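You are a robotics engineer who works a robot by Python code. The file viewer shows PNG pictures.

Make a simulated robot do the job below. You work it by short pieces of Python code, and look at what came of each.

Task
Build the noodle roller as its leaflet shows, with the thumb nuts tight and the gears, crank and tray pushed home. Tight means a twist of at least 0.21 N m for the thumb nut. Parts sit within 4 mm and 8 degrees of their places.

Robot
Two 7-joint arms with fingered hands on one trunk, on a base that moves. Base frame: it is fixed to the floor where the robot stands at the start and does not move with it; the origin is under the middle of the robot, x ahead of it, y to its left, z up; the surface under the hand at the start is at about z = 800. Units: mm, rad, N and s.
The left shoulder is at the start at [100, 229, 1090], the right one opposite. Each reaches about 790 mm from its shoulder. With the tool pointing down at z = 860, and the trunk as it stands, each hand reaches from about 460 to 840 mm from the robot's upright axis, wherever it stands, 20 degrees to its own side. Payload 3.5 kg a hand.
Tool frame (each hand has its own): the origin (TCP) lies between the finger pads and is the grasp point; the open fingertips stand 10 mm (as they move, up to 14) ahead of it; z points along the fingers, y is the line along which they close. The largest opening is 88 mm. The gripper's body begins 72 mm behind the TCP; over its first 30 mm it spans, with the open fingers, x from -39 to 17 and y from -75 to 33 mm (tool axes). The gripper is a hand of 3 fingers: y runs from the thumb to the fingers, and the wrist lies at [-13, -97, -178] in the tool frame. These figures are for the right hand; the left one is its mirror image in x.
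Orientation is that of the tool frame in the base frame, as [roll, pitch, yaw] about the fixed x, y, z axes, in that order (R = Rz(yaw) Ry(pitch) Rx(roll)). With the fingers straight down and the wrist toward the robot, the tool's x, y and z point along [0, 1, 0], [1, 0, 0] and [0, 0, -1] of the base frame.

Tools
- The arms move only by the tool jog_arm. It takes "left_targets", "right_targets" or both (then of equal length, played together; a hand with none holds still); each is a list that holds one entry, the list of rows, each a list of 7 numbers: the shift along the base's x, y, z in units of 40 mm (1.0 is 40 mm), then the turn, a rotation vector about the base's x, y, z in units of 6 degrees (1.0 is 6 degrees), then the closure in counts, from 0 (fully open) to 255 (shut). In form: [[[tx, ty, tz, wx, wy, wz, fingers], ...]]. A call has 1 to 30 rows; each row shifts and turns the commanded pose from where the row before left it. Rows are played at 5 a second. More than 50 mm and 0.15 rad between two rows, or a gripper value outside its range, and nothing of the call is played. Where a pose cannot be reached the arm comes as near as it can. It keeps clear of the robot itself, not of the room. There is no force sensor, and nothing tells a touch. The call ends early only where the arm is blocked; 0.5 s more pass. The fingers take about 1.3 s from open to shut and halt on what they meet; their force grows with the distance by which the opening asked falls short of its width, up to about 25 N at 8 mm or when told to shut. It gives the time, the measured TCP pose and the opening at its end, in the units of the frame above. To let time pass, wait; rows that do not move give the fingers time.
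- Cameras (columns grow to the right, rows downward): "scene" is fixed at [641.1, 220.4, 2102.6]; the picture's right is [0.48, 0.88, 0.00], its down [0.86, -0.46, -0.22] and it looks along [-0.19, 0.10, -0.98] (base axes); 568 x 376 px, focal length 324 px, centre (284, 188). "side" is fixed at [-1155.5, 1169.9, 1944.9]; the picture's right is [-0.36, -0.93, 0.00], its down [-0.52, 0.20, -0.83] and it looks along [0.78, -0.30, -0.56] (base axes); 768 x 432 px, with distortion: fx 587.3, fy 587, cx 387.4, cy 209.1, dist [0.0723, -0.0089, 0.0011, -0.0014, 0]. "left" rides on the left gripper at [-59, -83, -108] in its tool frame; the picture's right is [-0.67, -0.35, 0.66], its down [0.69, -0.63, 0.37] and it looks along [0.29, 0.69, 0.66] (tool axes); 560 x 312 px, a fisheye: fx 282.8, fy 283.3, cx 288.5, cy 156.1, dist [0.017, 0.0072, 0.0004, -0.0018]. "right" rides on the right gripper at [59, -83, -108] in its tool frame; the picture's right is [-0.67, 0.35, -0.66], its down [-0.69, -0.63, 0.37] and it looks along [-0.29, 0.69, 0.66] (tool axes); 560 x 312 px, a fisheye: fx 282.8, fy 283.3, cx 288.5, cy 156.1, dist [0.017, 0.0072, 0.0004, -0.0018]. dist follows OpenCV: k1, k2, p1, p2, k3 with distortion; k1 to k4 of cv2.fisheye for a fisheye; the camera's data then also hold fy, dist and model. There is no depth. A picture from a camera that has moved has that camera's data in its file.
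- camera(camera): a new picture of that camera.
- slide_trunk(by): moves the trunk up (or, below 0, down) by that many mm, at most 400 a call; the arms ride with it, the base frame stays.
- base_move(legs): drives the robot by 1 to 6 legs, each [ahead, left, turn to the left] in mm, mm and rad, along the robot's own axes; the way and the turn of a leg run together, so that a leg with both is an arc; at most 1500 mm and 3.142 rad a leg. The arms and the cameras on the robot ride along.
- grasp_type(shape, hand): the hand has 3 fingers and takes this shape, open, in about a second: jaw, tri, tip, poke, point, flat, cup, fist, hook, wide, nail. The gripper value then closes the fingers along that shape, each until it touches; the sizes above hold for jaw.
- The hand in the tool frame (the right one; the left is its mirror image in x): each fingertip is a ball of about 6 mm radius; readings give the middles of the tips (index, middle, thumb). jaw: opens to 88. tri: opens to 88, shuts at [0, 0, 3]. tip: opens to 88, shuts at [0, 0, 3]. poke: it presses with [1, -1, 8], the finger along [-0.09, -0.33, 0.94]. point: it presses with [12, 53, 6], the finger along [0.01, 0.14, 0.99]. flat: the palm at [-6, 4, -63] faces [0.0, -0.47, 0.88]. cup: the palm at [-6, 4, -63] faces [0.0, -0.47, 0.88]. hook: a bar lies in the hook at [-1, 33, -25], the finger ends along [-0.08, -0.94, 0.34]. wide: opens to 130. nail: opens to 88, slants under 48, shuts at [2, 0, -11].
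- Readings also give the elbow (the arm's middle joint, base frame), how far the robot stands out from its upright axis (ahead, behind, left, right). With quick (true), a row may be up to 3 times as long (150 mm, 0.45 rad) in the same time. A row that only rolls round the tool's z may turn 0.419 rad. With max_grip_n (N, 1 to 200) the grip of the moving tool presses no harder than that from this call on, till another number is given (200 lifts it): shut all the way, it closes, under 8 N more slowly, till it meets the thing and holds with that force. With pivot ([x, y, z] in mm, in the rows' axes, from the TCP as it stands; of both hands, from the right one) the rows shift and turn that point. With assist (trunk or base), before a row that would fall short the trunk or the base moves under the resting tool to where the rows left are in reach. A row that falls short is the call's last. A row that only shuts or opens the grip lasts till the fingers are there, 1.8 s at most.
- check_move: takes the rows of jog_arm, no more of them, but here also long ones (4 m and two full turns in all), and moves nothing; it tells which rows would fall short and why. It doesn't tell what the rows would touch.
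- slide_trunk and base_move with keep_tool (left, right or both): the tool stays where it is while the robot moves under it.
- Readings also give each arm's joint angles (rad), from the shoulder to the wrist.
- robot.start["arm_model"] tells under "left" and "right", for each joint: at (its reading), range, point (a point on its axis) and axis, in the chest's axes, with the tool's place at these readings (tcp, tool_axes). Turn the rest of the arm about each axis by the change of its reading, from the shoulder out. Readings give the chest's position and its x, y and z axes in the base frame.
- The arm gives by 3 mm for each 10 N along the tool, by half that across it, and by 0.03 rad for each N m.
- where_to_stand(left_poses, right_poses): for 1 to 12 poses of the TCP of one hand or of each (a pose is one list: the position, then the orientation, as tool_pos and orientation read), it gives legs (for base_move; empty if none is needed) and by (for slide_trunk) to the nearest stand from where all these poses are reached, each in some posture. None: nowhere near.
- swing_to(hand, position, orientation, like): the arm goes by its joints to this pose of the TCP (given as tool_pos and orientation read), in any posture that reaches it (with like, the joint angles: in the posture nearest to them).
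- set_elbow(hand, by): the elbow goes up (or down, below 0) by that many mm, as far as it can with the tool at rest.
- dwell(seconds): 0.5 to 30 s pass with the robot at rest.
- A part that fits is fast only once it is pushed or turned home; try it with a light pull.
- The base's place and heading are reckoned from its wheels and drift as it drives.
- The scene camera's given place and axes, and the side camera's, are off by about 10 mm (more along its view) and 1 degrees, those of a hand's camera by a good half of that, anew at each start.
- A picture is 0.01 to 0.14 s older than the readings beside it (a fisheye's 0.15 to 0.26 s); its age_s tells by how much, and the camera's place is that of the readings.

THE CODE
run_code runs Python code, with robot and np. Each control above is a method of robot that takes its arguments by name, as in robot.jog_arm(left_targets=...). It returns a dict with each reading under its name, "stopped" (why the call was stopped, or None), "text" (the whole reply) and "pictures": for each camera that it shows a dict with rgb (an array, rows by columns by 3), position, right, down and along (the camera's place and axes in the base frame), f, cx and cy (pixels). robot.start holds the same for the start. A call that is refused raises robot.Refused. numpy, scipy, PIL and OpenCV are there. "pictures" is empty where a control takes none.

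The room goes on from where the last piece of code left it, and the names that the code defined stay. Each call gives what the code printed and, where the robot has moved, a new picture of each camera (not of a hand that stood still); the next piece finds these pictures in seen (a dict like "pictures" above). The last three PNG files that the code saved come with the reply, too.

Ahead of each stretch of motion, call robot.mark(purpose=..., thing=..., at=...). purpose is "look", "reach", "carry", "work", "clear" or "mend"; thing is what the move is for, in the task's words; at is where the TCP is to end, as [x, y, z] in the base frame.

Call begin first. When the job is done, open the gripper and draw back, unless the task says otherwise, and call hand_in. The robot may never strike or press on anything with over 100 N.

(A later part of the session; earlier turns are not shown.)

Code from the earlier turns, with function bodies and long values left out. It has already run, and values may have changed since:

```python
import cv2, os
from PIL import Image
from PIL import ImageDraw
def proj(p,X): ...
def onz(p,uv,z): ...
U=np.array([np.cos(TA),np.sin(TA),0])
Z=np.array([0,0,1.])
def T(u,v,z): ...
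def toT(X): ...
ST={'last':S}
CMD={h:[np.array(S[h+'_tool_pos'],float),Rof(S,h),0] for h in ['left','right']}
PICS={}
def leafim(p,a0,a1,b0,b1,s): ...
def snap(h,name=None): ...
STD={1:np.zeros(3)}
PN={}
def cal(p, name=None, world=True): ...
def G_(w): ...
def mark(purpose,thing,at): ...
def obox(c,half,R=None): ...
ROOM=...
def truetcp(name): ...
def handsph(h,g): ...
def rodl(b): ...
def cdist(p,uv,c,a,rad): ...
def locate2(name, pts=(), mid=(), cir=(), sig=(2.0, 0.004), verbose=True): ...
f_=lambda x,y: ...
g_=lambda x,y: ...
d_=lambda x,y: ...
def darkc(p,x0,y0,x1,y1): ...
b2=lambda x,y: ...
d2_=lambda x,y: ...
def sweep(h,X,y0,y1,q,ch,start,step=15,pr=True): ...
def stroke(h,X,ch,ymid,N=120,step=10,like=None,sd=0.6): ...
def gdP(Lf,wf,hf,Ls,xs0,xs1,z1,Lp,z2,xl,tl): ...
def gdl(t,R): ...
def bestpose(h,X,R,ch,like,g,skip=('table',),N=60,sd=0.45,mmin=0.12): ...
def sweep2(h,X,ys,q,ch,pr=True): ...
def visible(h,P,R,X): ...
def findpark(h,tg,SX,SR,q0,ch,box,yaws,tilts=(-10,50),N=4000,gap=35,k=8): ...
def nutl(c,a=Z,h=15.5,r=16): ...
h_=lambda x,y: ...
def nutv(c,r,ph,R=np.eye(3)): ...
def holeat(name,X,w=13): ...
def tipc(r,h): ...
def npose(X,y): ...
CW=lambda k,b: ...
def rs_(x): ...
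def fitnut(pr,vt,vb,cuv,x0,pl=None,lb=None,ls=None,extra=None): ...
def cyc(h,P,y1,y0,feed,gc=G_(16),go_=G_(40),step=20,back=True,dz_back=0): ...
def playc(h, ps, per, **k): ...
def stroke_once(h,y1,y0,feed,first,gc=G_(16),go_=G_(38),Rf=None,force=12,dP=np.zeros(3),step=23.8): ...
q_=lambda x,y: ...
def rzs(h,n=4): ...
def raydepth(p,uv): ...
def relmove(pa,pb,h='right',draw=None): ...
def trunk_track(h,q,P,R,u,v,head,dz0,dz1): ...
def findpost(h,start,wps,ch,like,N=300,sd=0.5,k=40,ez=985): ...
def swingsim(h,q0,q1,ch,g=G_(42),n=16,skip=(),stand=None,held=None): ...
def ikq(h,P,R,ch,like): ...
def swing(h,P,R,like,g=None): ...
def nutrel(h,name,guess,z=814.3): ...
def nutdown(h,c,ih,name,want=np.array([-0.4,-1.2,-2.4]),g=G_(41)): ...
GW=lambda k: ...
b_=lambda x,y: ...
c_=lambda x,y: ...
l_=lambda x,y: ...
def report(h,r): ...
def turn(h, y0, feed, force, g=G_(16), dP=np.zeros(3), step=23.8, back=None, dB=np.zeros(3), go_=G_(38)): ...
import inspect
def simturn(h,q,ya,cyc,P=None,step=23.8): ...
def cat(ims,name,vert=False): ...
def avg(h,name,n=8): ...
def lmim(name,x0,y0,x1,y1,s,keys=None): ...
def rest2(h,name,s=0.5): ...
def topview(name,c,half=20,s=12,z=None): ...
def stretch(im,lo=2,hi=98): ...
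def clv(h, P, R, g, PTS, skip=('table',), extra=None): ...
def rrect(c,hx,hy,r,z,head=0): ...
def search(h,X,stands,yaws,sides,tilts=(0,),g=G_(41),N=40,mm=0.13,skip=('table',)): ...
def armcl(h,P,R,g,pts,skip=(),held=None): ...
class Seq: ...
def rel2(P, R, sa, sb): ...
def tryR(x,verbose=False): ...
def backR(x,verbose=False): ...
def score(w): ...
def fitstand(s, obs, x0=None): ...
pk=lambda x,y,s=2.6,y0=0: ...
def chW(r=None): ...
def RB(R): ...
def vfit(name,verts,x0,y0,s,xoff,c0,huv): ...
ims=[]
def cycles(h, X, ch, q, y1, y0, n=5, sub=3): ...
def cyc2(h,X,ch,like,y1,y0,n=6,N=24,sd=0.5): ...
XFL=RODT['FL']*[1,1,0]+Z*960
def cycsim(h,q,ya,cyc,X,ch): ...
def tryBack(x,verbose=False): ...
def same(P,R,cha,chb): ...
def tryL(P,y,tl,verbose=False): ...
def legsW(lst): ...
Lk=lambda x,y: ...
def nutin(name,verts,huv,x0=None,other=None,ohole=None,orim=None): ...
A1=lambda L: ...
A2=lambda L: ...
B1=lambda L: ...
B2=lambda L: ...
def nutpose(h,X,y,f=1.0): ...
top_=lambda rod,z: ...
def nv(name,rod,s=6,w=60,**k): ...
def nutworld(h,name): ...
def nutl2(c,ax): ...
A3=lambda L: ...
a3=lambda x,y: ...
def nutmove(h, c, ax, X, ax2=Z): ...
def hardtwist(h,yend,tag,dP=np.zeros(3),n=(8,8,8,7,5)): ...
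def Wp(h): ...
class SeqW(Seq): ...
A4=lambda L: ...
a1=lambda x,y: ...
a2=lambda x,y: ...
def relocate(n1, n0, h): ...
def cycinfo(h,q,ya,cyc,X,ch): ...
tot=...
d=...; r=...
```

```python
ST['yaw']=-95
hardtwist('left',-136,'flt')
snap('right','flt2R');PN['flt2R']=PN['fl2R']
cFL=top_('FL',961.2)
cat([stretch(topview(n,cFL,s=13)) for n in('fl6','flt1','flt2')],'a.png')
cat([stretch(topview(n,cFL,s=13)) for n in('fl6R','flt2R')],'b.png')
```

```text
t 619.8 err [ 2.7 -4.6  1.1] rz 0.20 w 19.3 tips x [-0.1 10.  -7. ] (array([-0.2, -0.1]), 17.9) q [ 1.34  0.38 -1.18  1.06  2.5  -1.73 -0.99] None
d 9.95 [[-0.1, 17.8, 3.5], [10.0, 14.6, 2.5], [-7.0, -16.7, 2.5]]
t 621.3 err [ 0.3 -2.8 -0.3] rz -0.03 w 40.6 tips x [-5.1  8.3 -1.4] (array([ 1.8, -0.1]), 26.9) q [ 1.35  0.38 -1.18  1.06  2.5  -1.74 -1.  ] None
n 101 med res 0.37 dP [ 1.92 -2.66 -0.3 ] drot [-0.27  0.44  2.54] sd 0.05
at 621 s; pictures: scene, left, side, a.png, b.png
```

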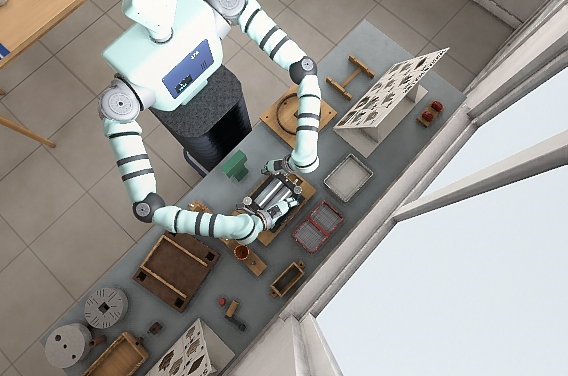

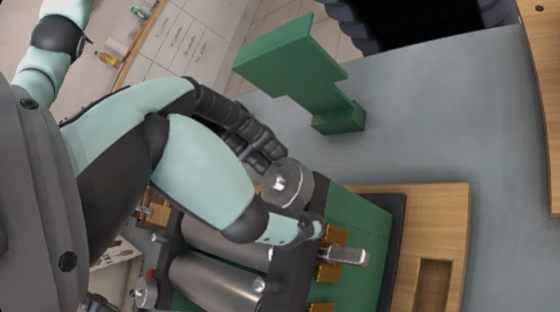

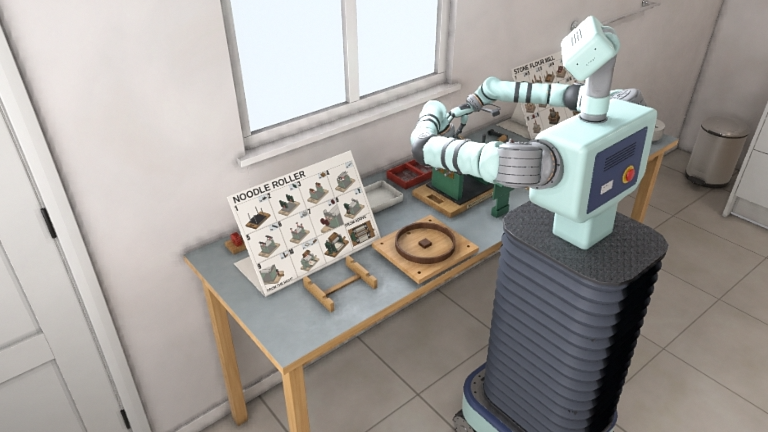

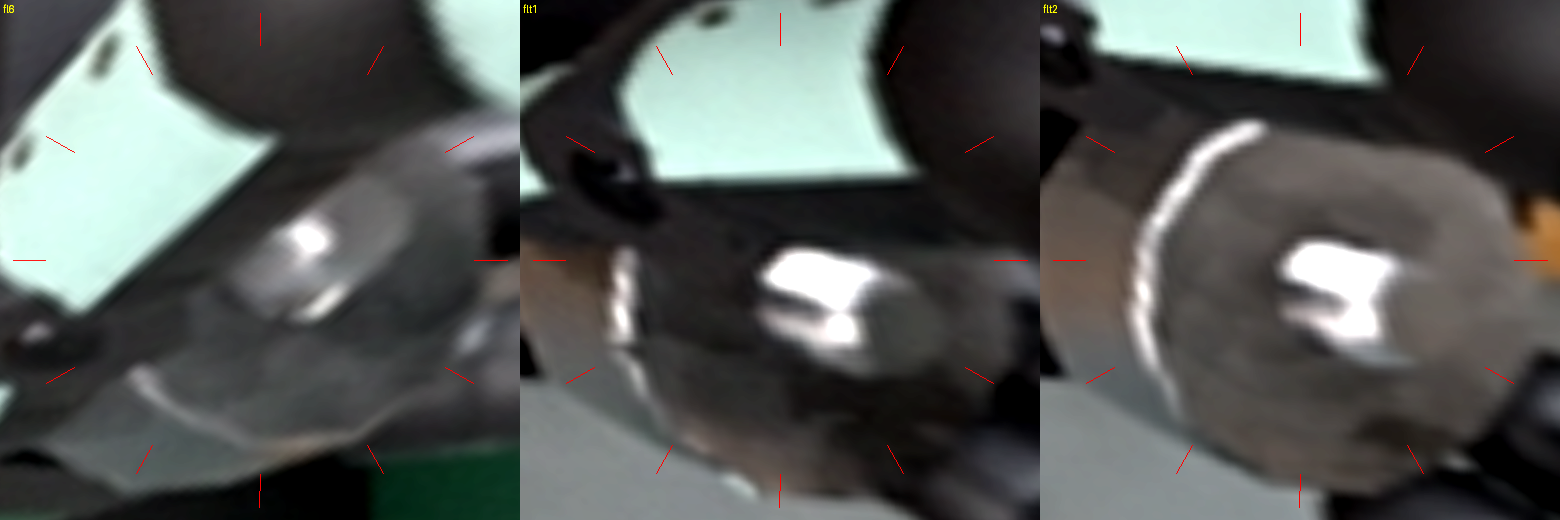

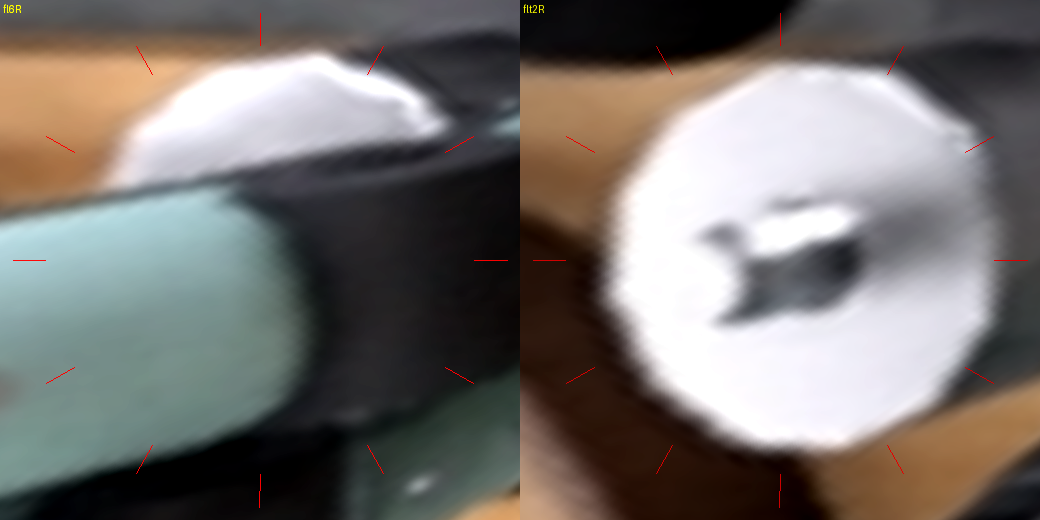

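```python
ROOM['nutFL']=obox(top_('FL',953.5),[14,14,7.5])
p=cal('nBd');print('slot edge',toT(onz(p,np.array([[182,59.5],[213,77.5]]),815.5)).round(1),'far corner',toT(onz(p,np.array([180,23.5]),815.5)).round(1))
def faceview(name,c,half=32,s=12,e1=None,e2=Z,g=0.6):
    p=cal(name);n=int(2*half*s);gg=(np.arange(n)-(n-1)/2)/s;e1=U if e1 is None else e1
    X=c+gg[None,:,None]*e1-gg[:,None,None]*e2
    uv=proj(p,X.reshape(-1,3)).reshape(n,n,2).astype(np.float32)
    im=cv2.remap(p['rgb'],uv[...,0],uv[...,1],cv2.INTER_CUBIC);im=stretch(Image.fromarray((255*(im/255.)**g).astype(np.uint8)),0.5,97);d=ImageDraw.Draw(im,'RGBA');d.text((3,3),name,fill=(255,255,0))
    for k in range(-half//10*10,half+1,10):
        d.line([n/2+k*s,0,n/2+k*s,n],fill=(0,255,255,50));d.line([0,n/2+k*s,n,n/2+k*s],fill=(0,255,255,50));d.text((n/2+k*s+2,14),str(k),fill=(255,255,0));d.text((2,n/2-k*s),str(k),fill=(255,255,0))
    return im
cat([faceview('nBd',T(722,824,825)),faceview('nBb',T(722,824,825))],'a.png')
cat([Image.fromarray(np.array(leafim(PICS['leafA'],0.48,0.78,0.36,0.68,6))),Image.fromarray(np.array(leafim(PICS['leafA'],0.72,1,0.64,1,6)))],'b.png')
```

```text
slot edge [[703.4 825.9 815.5]
 [741.9 826.9 815.5]] far corner [695.9 928.6 815.5]
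at 621 s; pictures: a.png, b.png
```

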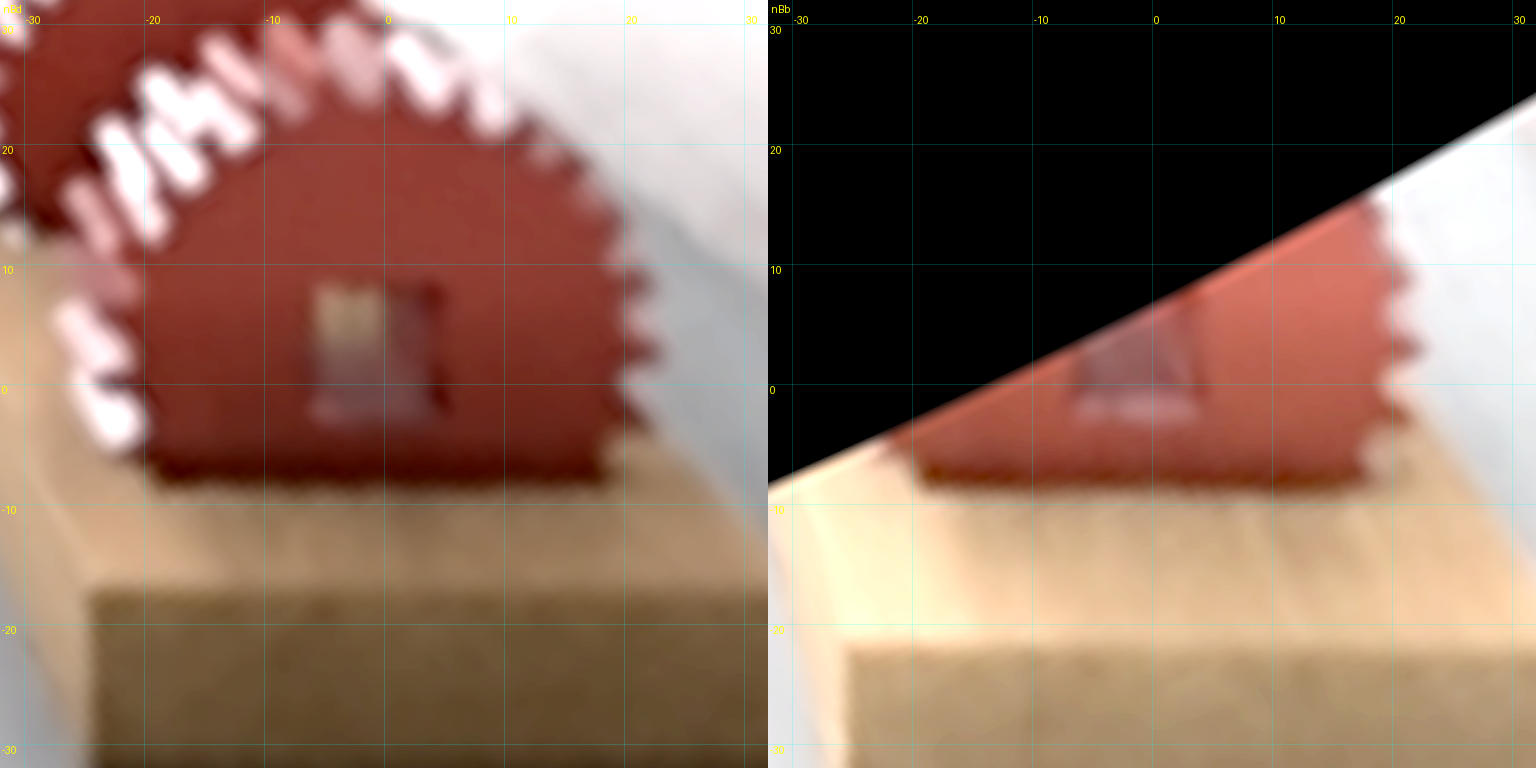

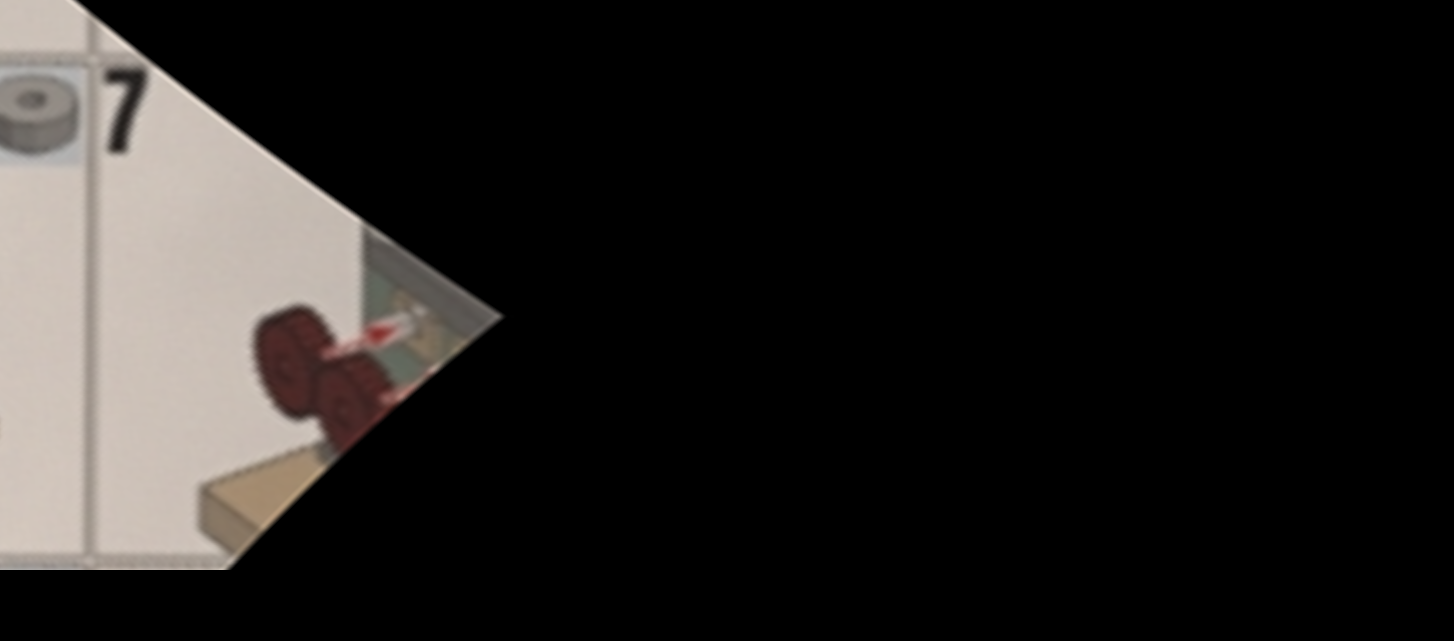

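```python
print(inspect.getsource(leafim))
ims=[leafim(PICS['leafB'],0,1,0,1,3.6)];ims[0].save('a.png')
leafim(cal('s4R'),0.5,1,0.3,1,6).save('b.png')
```

```text
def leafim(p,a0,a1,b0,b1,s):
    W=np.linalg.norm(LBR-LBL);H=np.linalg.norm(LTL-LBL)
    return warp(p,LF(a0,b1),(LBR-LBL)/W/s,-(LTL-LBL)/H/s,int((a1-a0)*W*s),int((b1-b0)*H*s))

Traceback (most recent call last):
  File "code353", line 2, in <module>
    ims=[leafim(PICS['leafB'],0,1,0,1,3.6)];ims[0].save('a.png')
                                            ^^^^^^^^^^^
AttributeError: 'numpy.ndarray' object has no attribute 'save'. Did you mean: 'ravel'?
at 621 s; pictures: none, as the robot has not moved
```

```python
Image.fromarray(leafim(PICS['leafB'],0,1,0,1,3.6)).save('a.png')
Image.fromarray(leafim(cal('s4R'),0.5,1,0.0,0.66,6)).save('b.png')
Image.fromarray(leafim(cal('s4L'),0,1,0,1,3.6)).save('c.png')
```

```text
at 621 s; pictures: a.png, b.png, c.png
```

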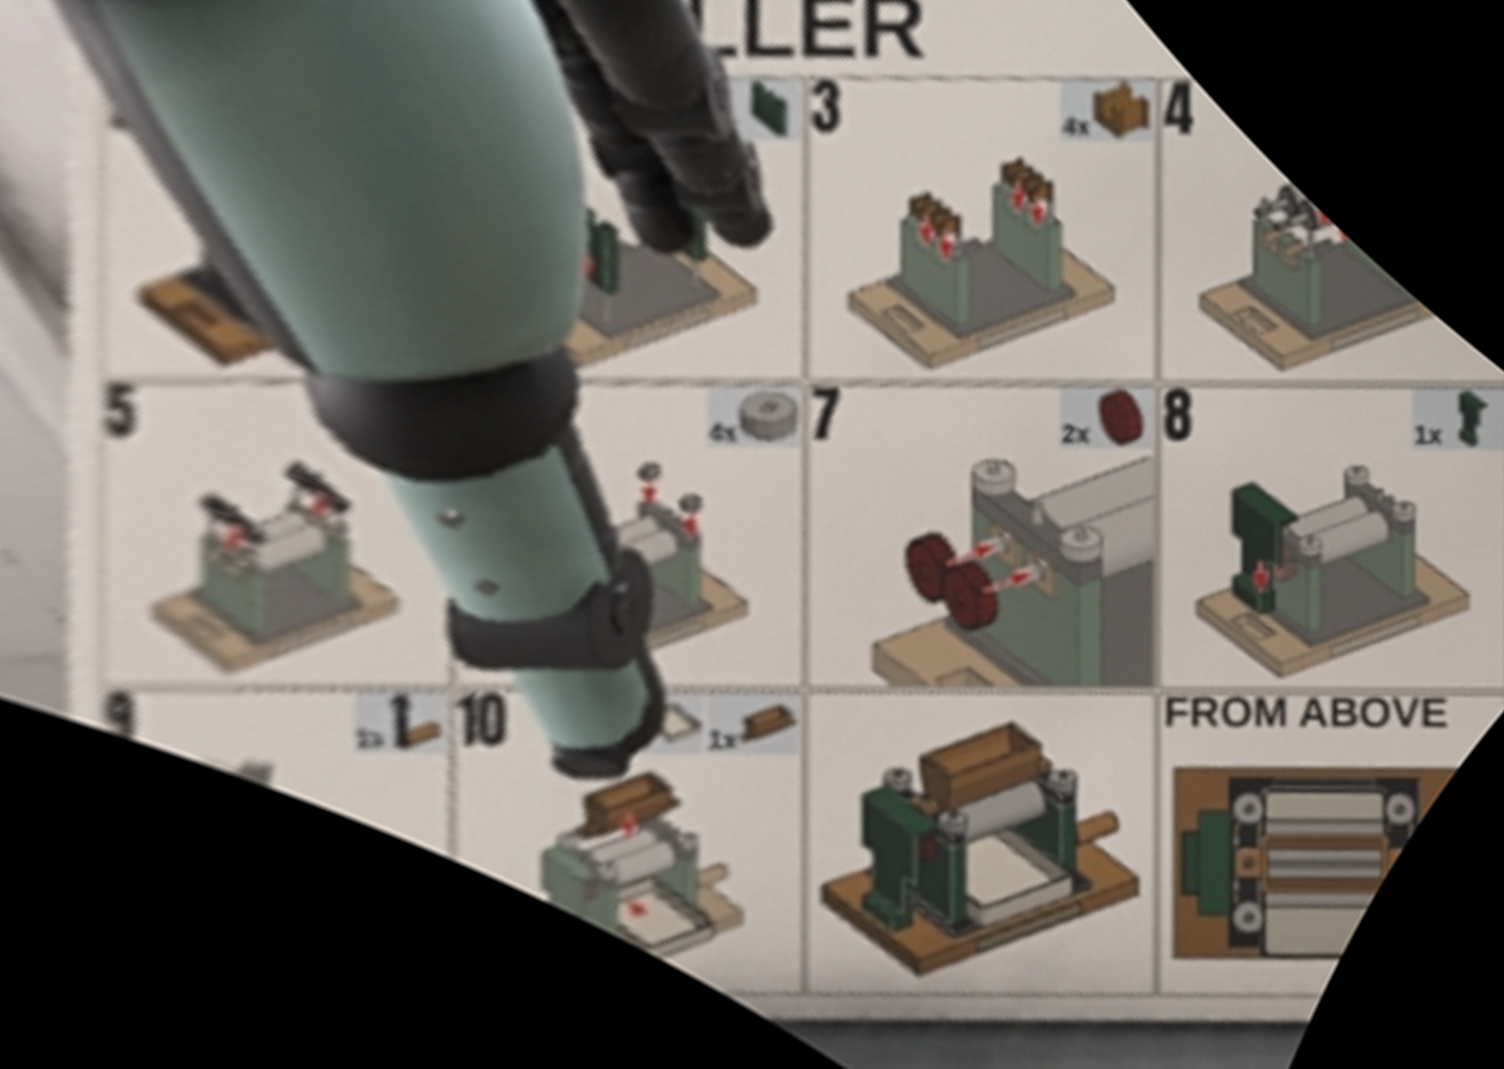

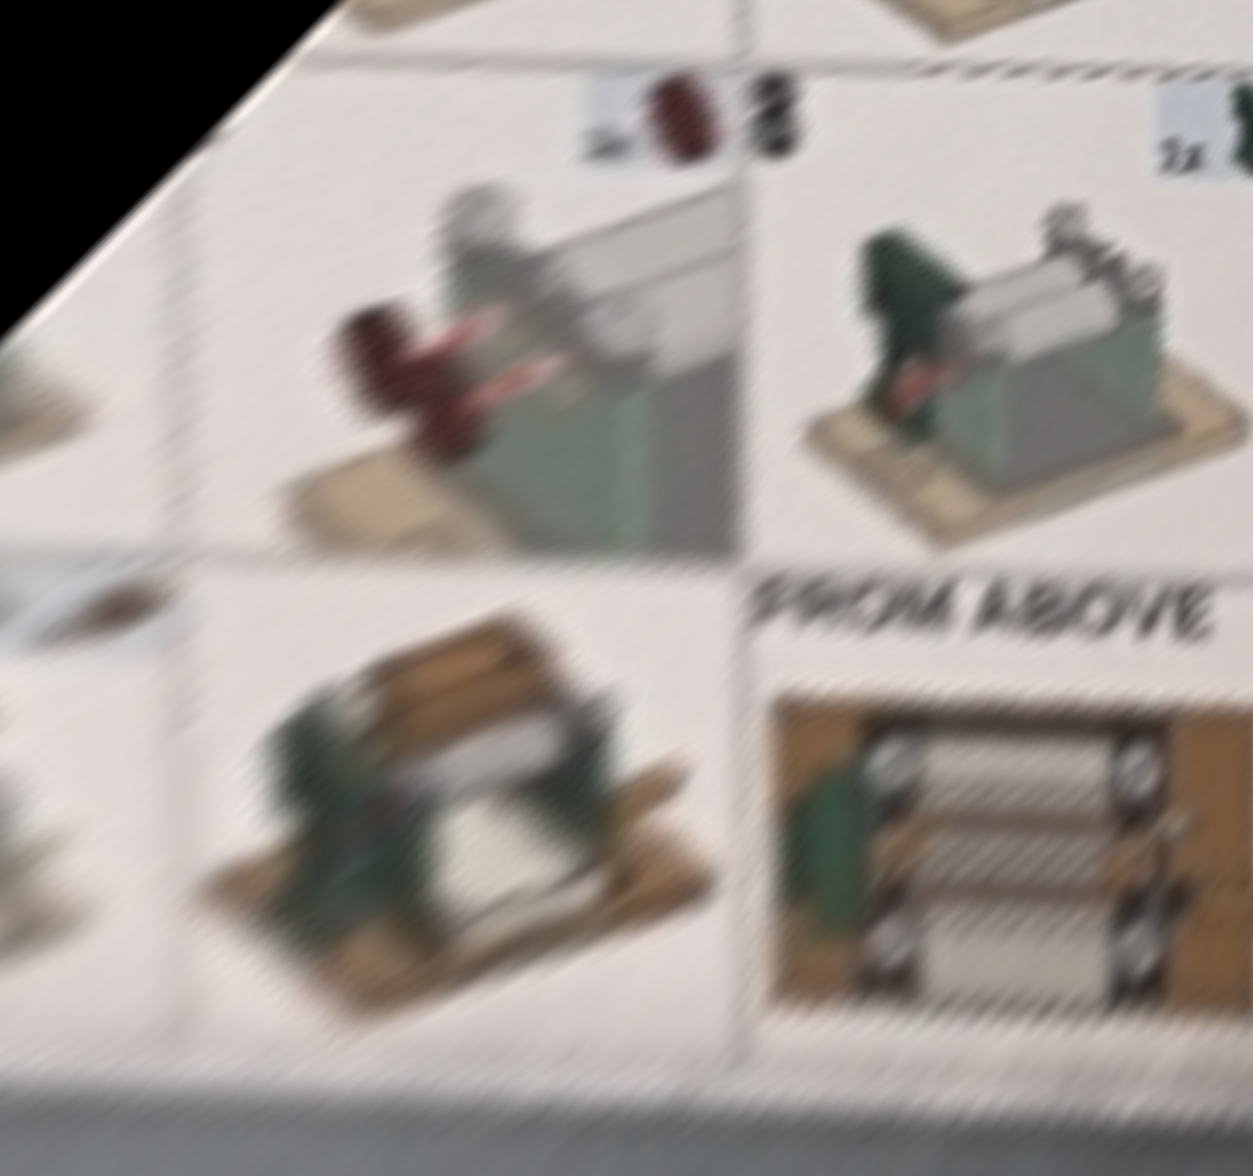

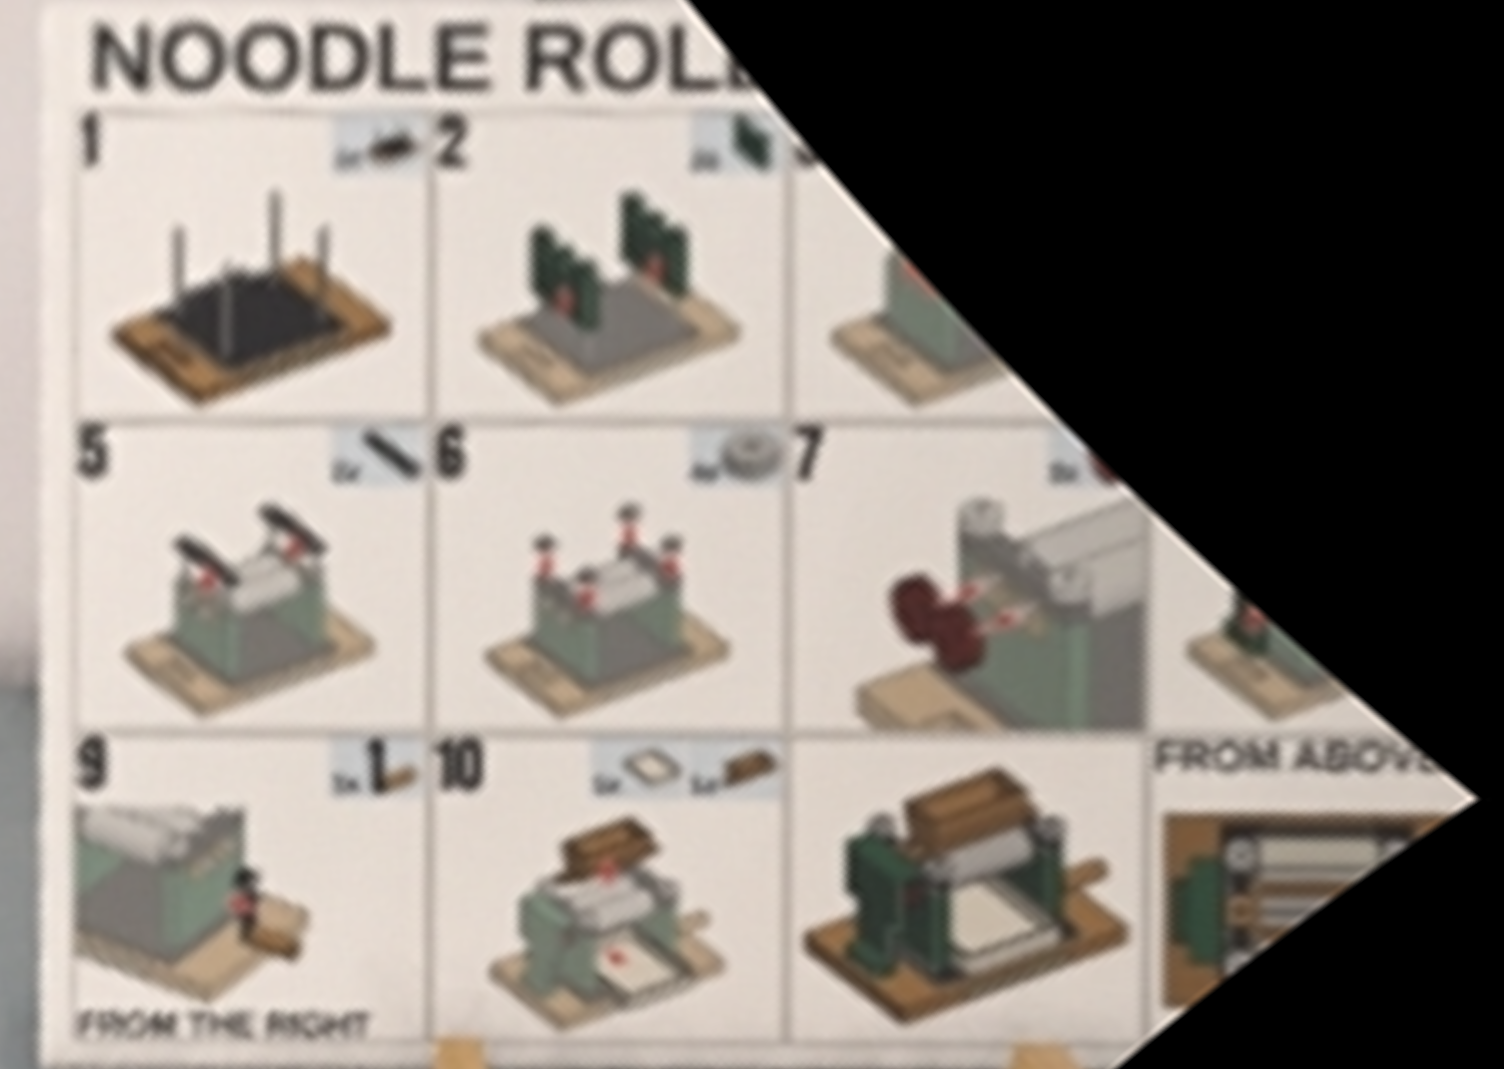

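```python
def handside(name,h,own,x=0,half=60,s=7,zc=-35):
    Pt,Rt=truetcp(own);p=cal(name);print(name,'view dir in tool',(Rt.T@(Pt-p['position'])).round(0),PICS[own]['r'][h+'_width'])
    return faceview(name,Pt+Rt@np.array([x,0,zc]),half,s,Rt[:,1],-Rt[:,2],g=0.7)
cat([handside('s5L','right','s5R'),handside('fl1R','left','fl1')],'a.png')
cat([handside('bl2L','right','bl2'),handside('s5R','left','s5L')],'b.png')
n,X,r_=handsph('right',G_(14));print([(a,b.round(0).tolist(),c) for a,b,c in zip(n,X,r_)])
```

```text
s5L view dir in tool [-244.  -20.   33.] 22.1
fl1R view dir in tool [169. -43.  86.] 21.1
bl2L view dir in tool [-232. -190.   52.] 23.1
s5R view dir in tool [ 130. -113.   70.] 21.4
[('fing', [5.0, 13.0, 3.0], np.float64(6.0)), ('fing', [5.0, 19.0, -7.0], np.float64(7.0)), ('fing', [5.0, 24.0, -17.0], np.float64(8.0)), ('fing', [5.0, 30.0, -27.0], np.float64(9.0)), ('fing', [5.0, 31.0, -45.0], np.float64(9.0)), ('knuck', [5.0, 30.0, -62.0], np.float64(12.0)), ('fing', [-9.0, 13.0, 3.0], np.float64(6.0)), ('fing', [-9.0, 19.0, -7.0], np.float64(7.0)), ('fing', [-9.0, 24.0, -17.0], np.float64(8.0)), ('fing', [-9.0, 30.0, -27.0], np.float64(9.0)), ('fing', [-9.0, 31.0, -45.0], np.float64(9.0)), ('knuck', [-9.0, 30.0, -62.0], np.float64(12.0)), ('thumb', [0.0, -13.0, 3.0], np.float64(6.0)), ('thumb', [0.0, -17.0, -10.0], np.float64(7.5)), ('thumb', [0.0, -21.0, -22.0], np.float64(9.0)), ('thumb', [0.0, -25.0, -34.0], np.float64(10.5)), ('thumb', [0.0, -29.0, -47.0], np.float64(12.0)), ('thumb', [0.0, -38.0, -72.0], np.float64(19.0)), ('palm', [-8.0, 8.0, -85.0], np.float64(25.0)), ('palm', [-11.0, -20.0, -95.0], np.float64(27.0)), ('palm', [-11.0, -45.0, -112.0], np.float64(36.0)), ('cam', [67.0, -88.0, -115.0], np.float64(15.0)), ('cam', [40.0, -85.0, -135.0],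 np.float64(13.0))]
at 621 s; pictures: a.png, b.png
```

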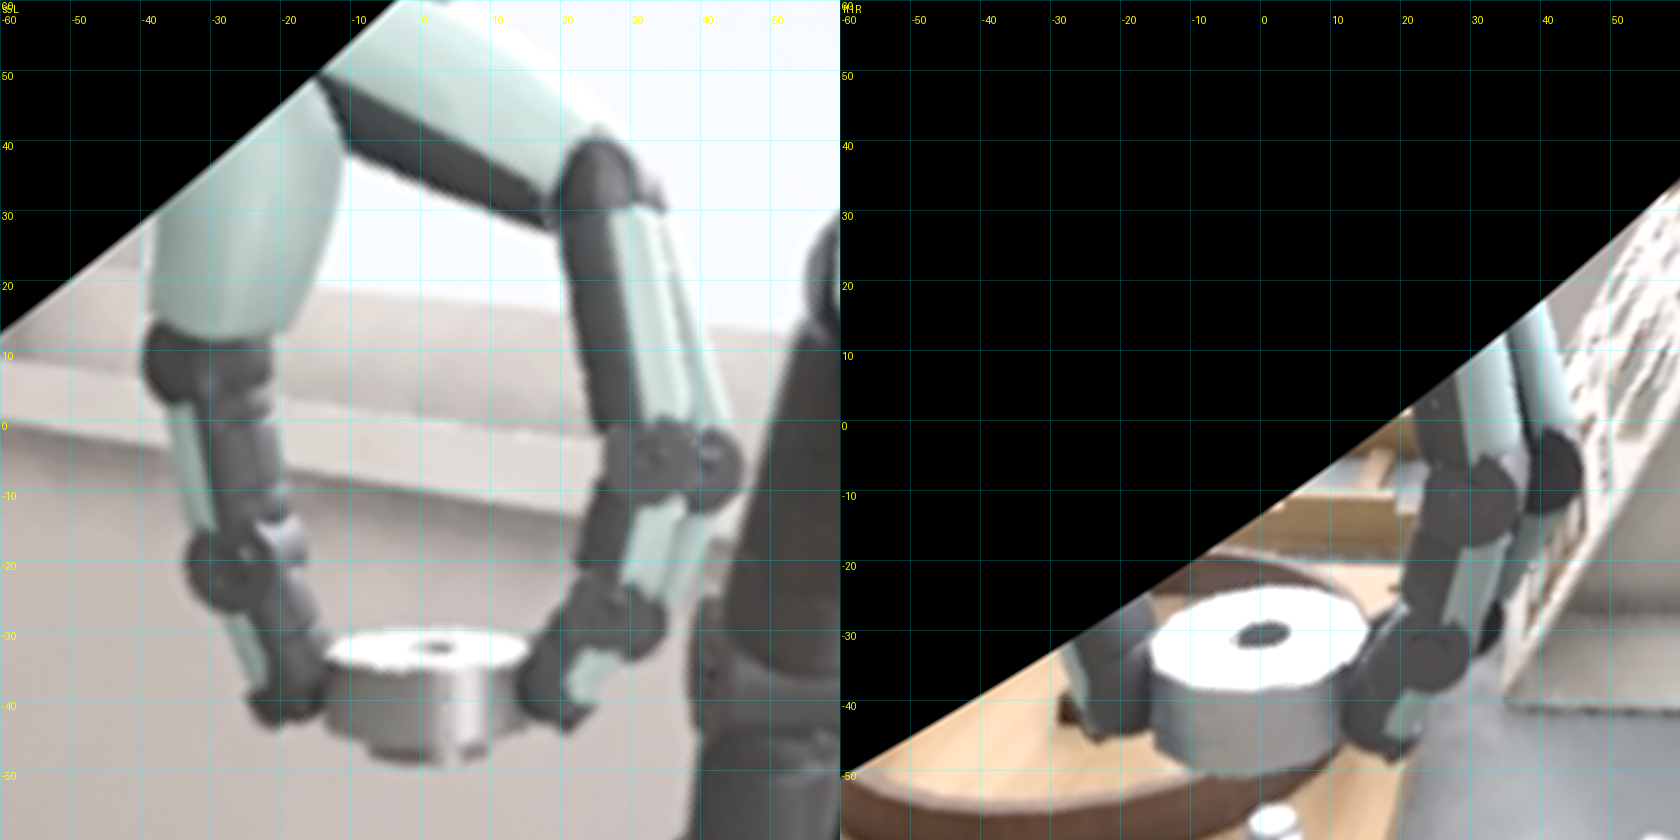

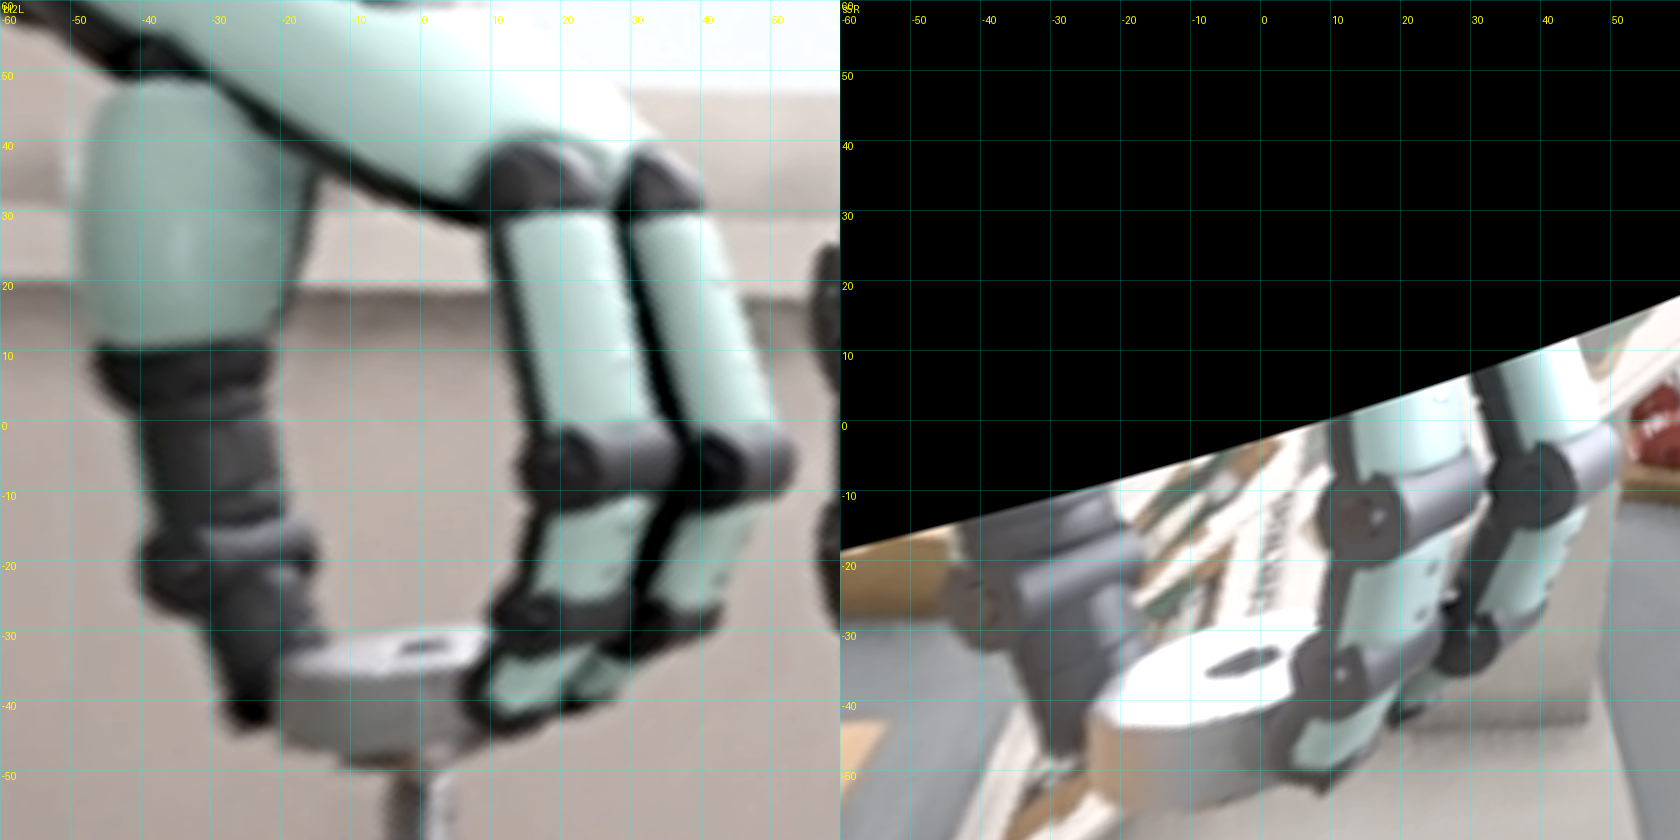

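```python
p=snap('scene','sc6');Image.fromarray(p['rgb']).resize((1420,940),Image.LANCZOS).save('a.png')
p=snap('side','sd6');Image.fromarray(p['rgb']).resize((1536,864),Image.LANCZOS).save('b.png')
for k,b in ROOM.items(): print(k,toT(b[0]).round(0),np.round(b[2],0) if len(b)>2 else '')
```

```text
leaflet [531. 738. 936.] [[ 1. -0.  0.]
 [ 0.  1.  0.]
 [-0.  0.  1.]]
wall [ 856.  250. 1250.] [[ 1. -0.  0.]
 [ 0.  1.  0.]
 [ 0.  0.  1.]]
sill [ 804.  385. 1039.] [[ 1. -0.  0.]
 [ 0.  1.  0.]
 [ 0.  0.  1.]]
table [508. 100. 780.] [[ 1. -0.  0.]
 [ 0.  1.  0.]
 [ 0.  0.  1.]]
guard [293. 120. 912.] [[ 1. -0.  0.]
 [ 0.  1.  0.]
 [ 0.  0.  1.]]
mill [312. 469. 816.] [[ 1. -0.  0.]
 [ 0.  1.  0.]
 [ 0.  0.  1.]]
rack [ 446. -100.  809.] [[ 1. -0.  0.]
 [ 0.  1.  0.]
 [ 0.  0.  1.]]
posts [384. -98. 864.] [[ 1. -0.  0.]
 [ 0.  1.  0.]
 [ 0.  0.  1.]]
rackpin [599. -98. 857.] [[ 1. -0.  0.]
 [ 0.  1.  0.]
 [ 0.  0.  1.]]
tray [649. 408. 812.] [[ 1. -0.  0.]
 [ 0.  1.  0.]
 [ 0.  0.  1.]]
sieve [688. 172. 818.] [[ 1. -0.  0.]
 [ 0.  1.  0.]
 [ 0.  0.  1.]]
hopper [735. -55. 825.] [[ 1. -0.  0.]
 [ 0.  1.  0.]
 [ 0.  0.  1.]]
millbase [ 385. -312.  825.] [[ 1. -0.  0.]
 [ 0.  1.  0.]
 [ 0.  0.  1.]]
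leaf2 [ 659. -597.  935.] [[ 1. -0.  0.]
 [ 0.  1.  0.]
 [-0.  0.  1.]]
wood [493. 127. 813.] [[ 1. -0.  0.]
 [ 0.  1.  0.]
 [ 0.  0.  1.]]
frameL [492. 201. 882.] [[ 1. -0.  0.]
 [ 0.  1.  0.]
 [ 0.  0.  1.]]
rod-54-74 [440.  51. 900.] [[ 1. -0.  0.]
 [ 0.  1.  0.]
 [ 0.  0.  1.]]
rod-5474 [438. 200. 900.] [[ 1. -0.  0.]
 [ 0.  1.  0.]
 [ 0.  0.  1.]]
rod54-74 [548.  53. 900.] [[ 1. -0.  0.]
 [ 0.  1.  0.]
 [ 0.  0.  1.]]
rod5474 [546. 202. 900.] [[ 1. -0.  0.]
 [ 0.  1.  0.]
 [ 0.  0.  1.]]
frameR [494.  52. 882.] [[ 1. -0.  0.]
 [ 0.  1.  0.]
 [ 0.  0.  1.]]
postpins [384. -97. 876.] [[ 1. -0.  0.]
 [ 0.  1.  0.]
 [ 0.  0.  1.]]
bowl [541. -99. 830.] [[ 1. -0.  0.]
 [ 0.  1.  0.]
 [ 0.  0.  1.]]
leaf2foot [ 680. -596.  803.] [[ 1. -0.  0.]
 [ 0.  1.  0.]
 [ 0.  0.  1.]]
crank [ 688. -279.  812.] [[ 1. -0.  0.]
 [ 0.  1.  0.]
 [ 0.  0.  1.]]
redcap [ 609. -286.  809.] [[ 1. -0.  0.]
 [ 0.  1.  0.]
 [ 0.  0.  1.]]
ring [312. 469. 843.] [[ 1. -0.  0.]
 [ 0.  1.  0.]
 [ 0.  0.  1.]]
cradle [358. 757. 803.] [[ 1. -0.  0.]
 [ 0.  1.  0.]
 [ 0.  0.  1.]]
cradleR [358. 686. 818.] [[ 1. -0.  0.]
 [ 0.  1.  0.]
 [ 0.  0.  1.]]
cradleL [358. 828. 818.] [[ 1. -0.  0.]
 [ 0.  1.  0.]
 [ 0.  0.  1.]]
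rollF [471. 126. 923.] [[ 1. -0.  0.]
 [ 0.  1.  0.]
 [ 0.  0.  1.]]
rollF2 [471. 126. 923.] [[ 1. -0.  1.]
 [ 0.  1.  0.]
 [-1.  0.  1.]]
rollR [516. 127. 923.] [[ 1. -0.  0.]
 [ 0.  1.  0.]
 [ 0.  0.  1.]]
rollR2 [516. 127. 923.] [[ 1. -0.  1.]
 [ 0.  1.  0.]
 [-1.  0.  1.]]
capL [492. 201. 939.] [[ 1. -0.  0.]
 [ 0.  1.  0.]
 [ 0.  0.  1.]]
pinL [492. 201. 953.] [[ 1. -0.  0.]
 [ 0.  1.  0.]
 [ 0.  0.  1.]]
capR [494.  52. 939.] [[ 1. -0.  0.]
 [ 0.  1.  0.]
 [ 0.  0.  1.]]
pinR [494.  52. 953.] [[ 1. -0.  0.]
 [ 0.  1.  0.]
 [ 0.  0.  1.]]
guardf [311. 120. 840.] [[ 1. -0.  0.]
 [ 0.  1.  0.]
 [ 0.  0.  1.]]
nutBR [548.  53. 954.] [[ 1. -0.  0.]
 [ 0.  1.  0.]
 [ 0.  0.  1.]]
nutFR [440.  51. 954.] [[ 1. -0.  0.]
 [ 0.  1.  0.]
 [ 0.  0.  1.]]
gusR [581. 607. 896.] [[ 1. -0. -0.]
 [ 0.  1. -0.]
 [ 0.  0.  1.]]
gusL [581. 860. 896.] [[ 1. -0. -0.]
 [ 0.  1. -0.]
 [ 0.  0.  1.]]
leaffoot [552. 735. 804.] [[ 1. -0.  0.]
 [ 0.  1.  0.]
 [ 0.  0.  1.]]
gstand [722. 865. 808.] [[ 1. -0.  0.]
 [ 0.  1.  0.]
 [ 0.  0.  1.]]
gears [722. 864. 834.] [[ 1. -0.  0.]
 [ 0.  1.  0.]
 [ 0.  0.  1.]]
nutBL [547. 202. 954.] [[ 1. -0.  0.]
 [ 0.  1.  0.]
 [ 0.  0.  1.]]
nutFL [438. 200. 954.] [[ 1. -0.  0.]
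 [ 0.  1.  0.]
 [ 0.  0.  1.]]
at 621 s; pictures: a.png, b.png
```

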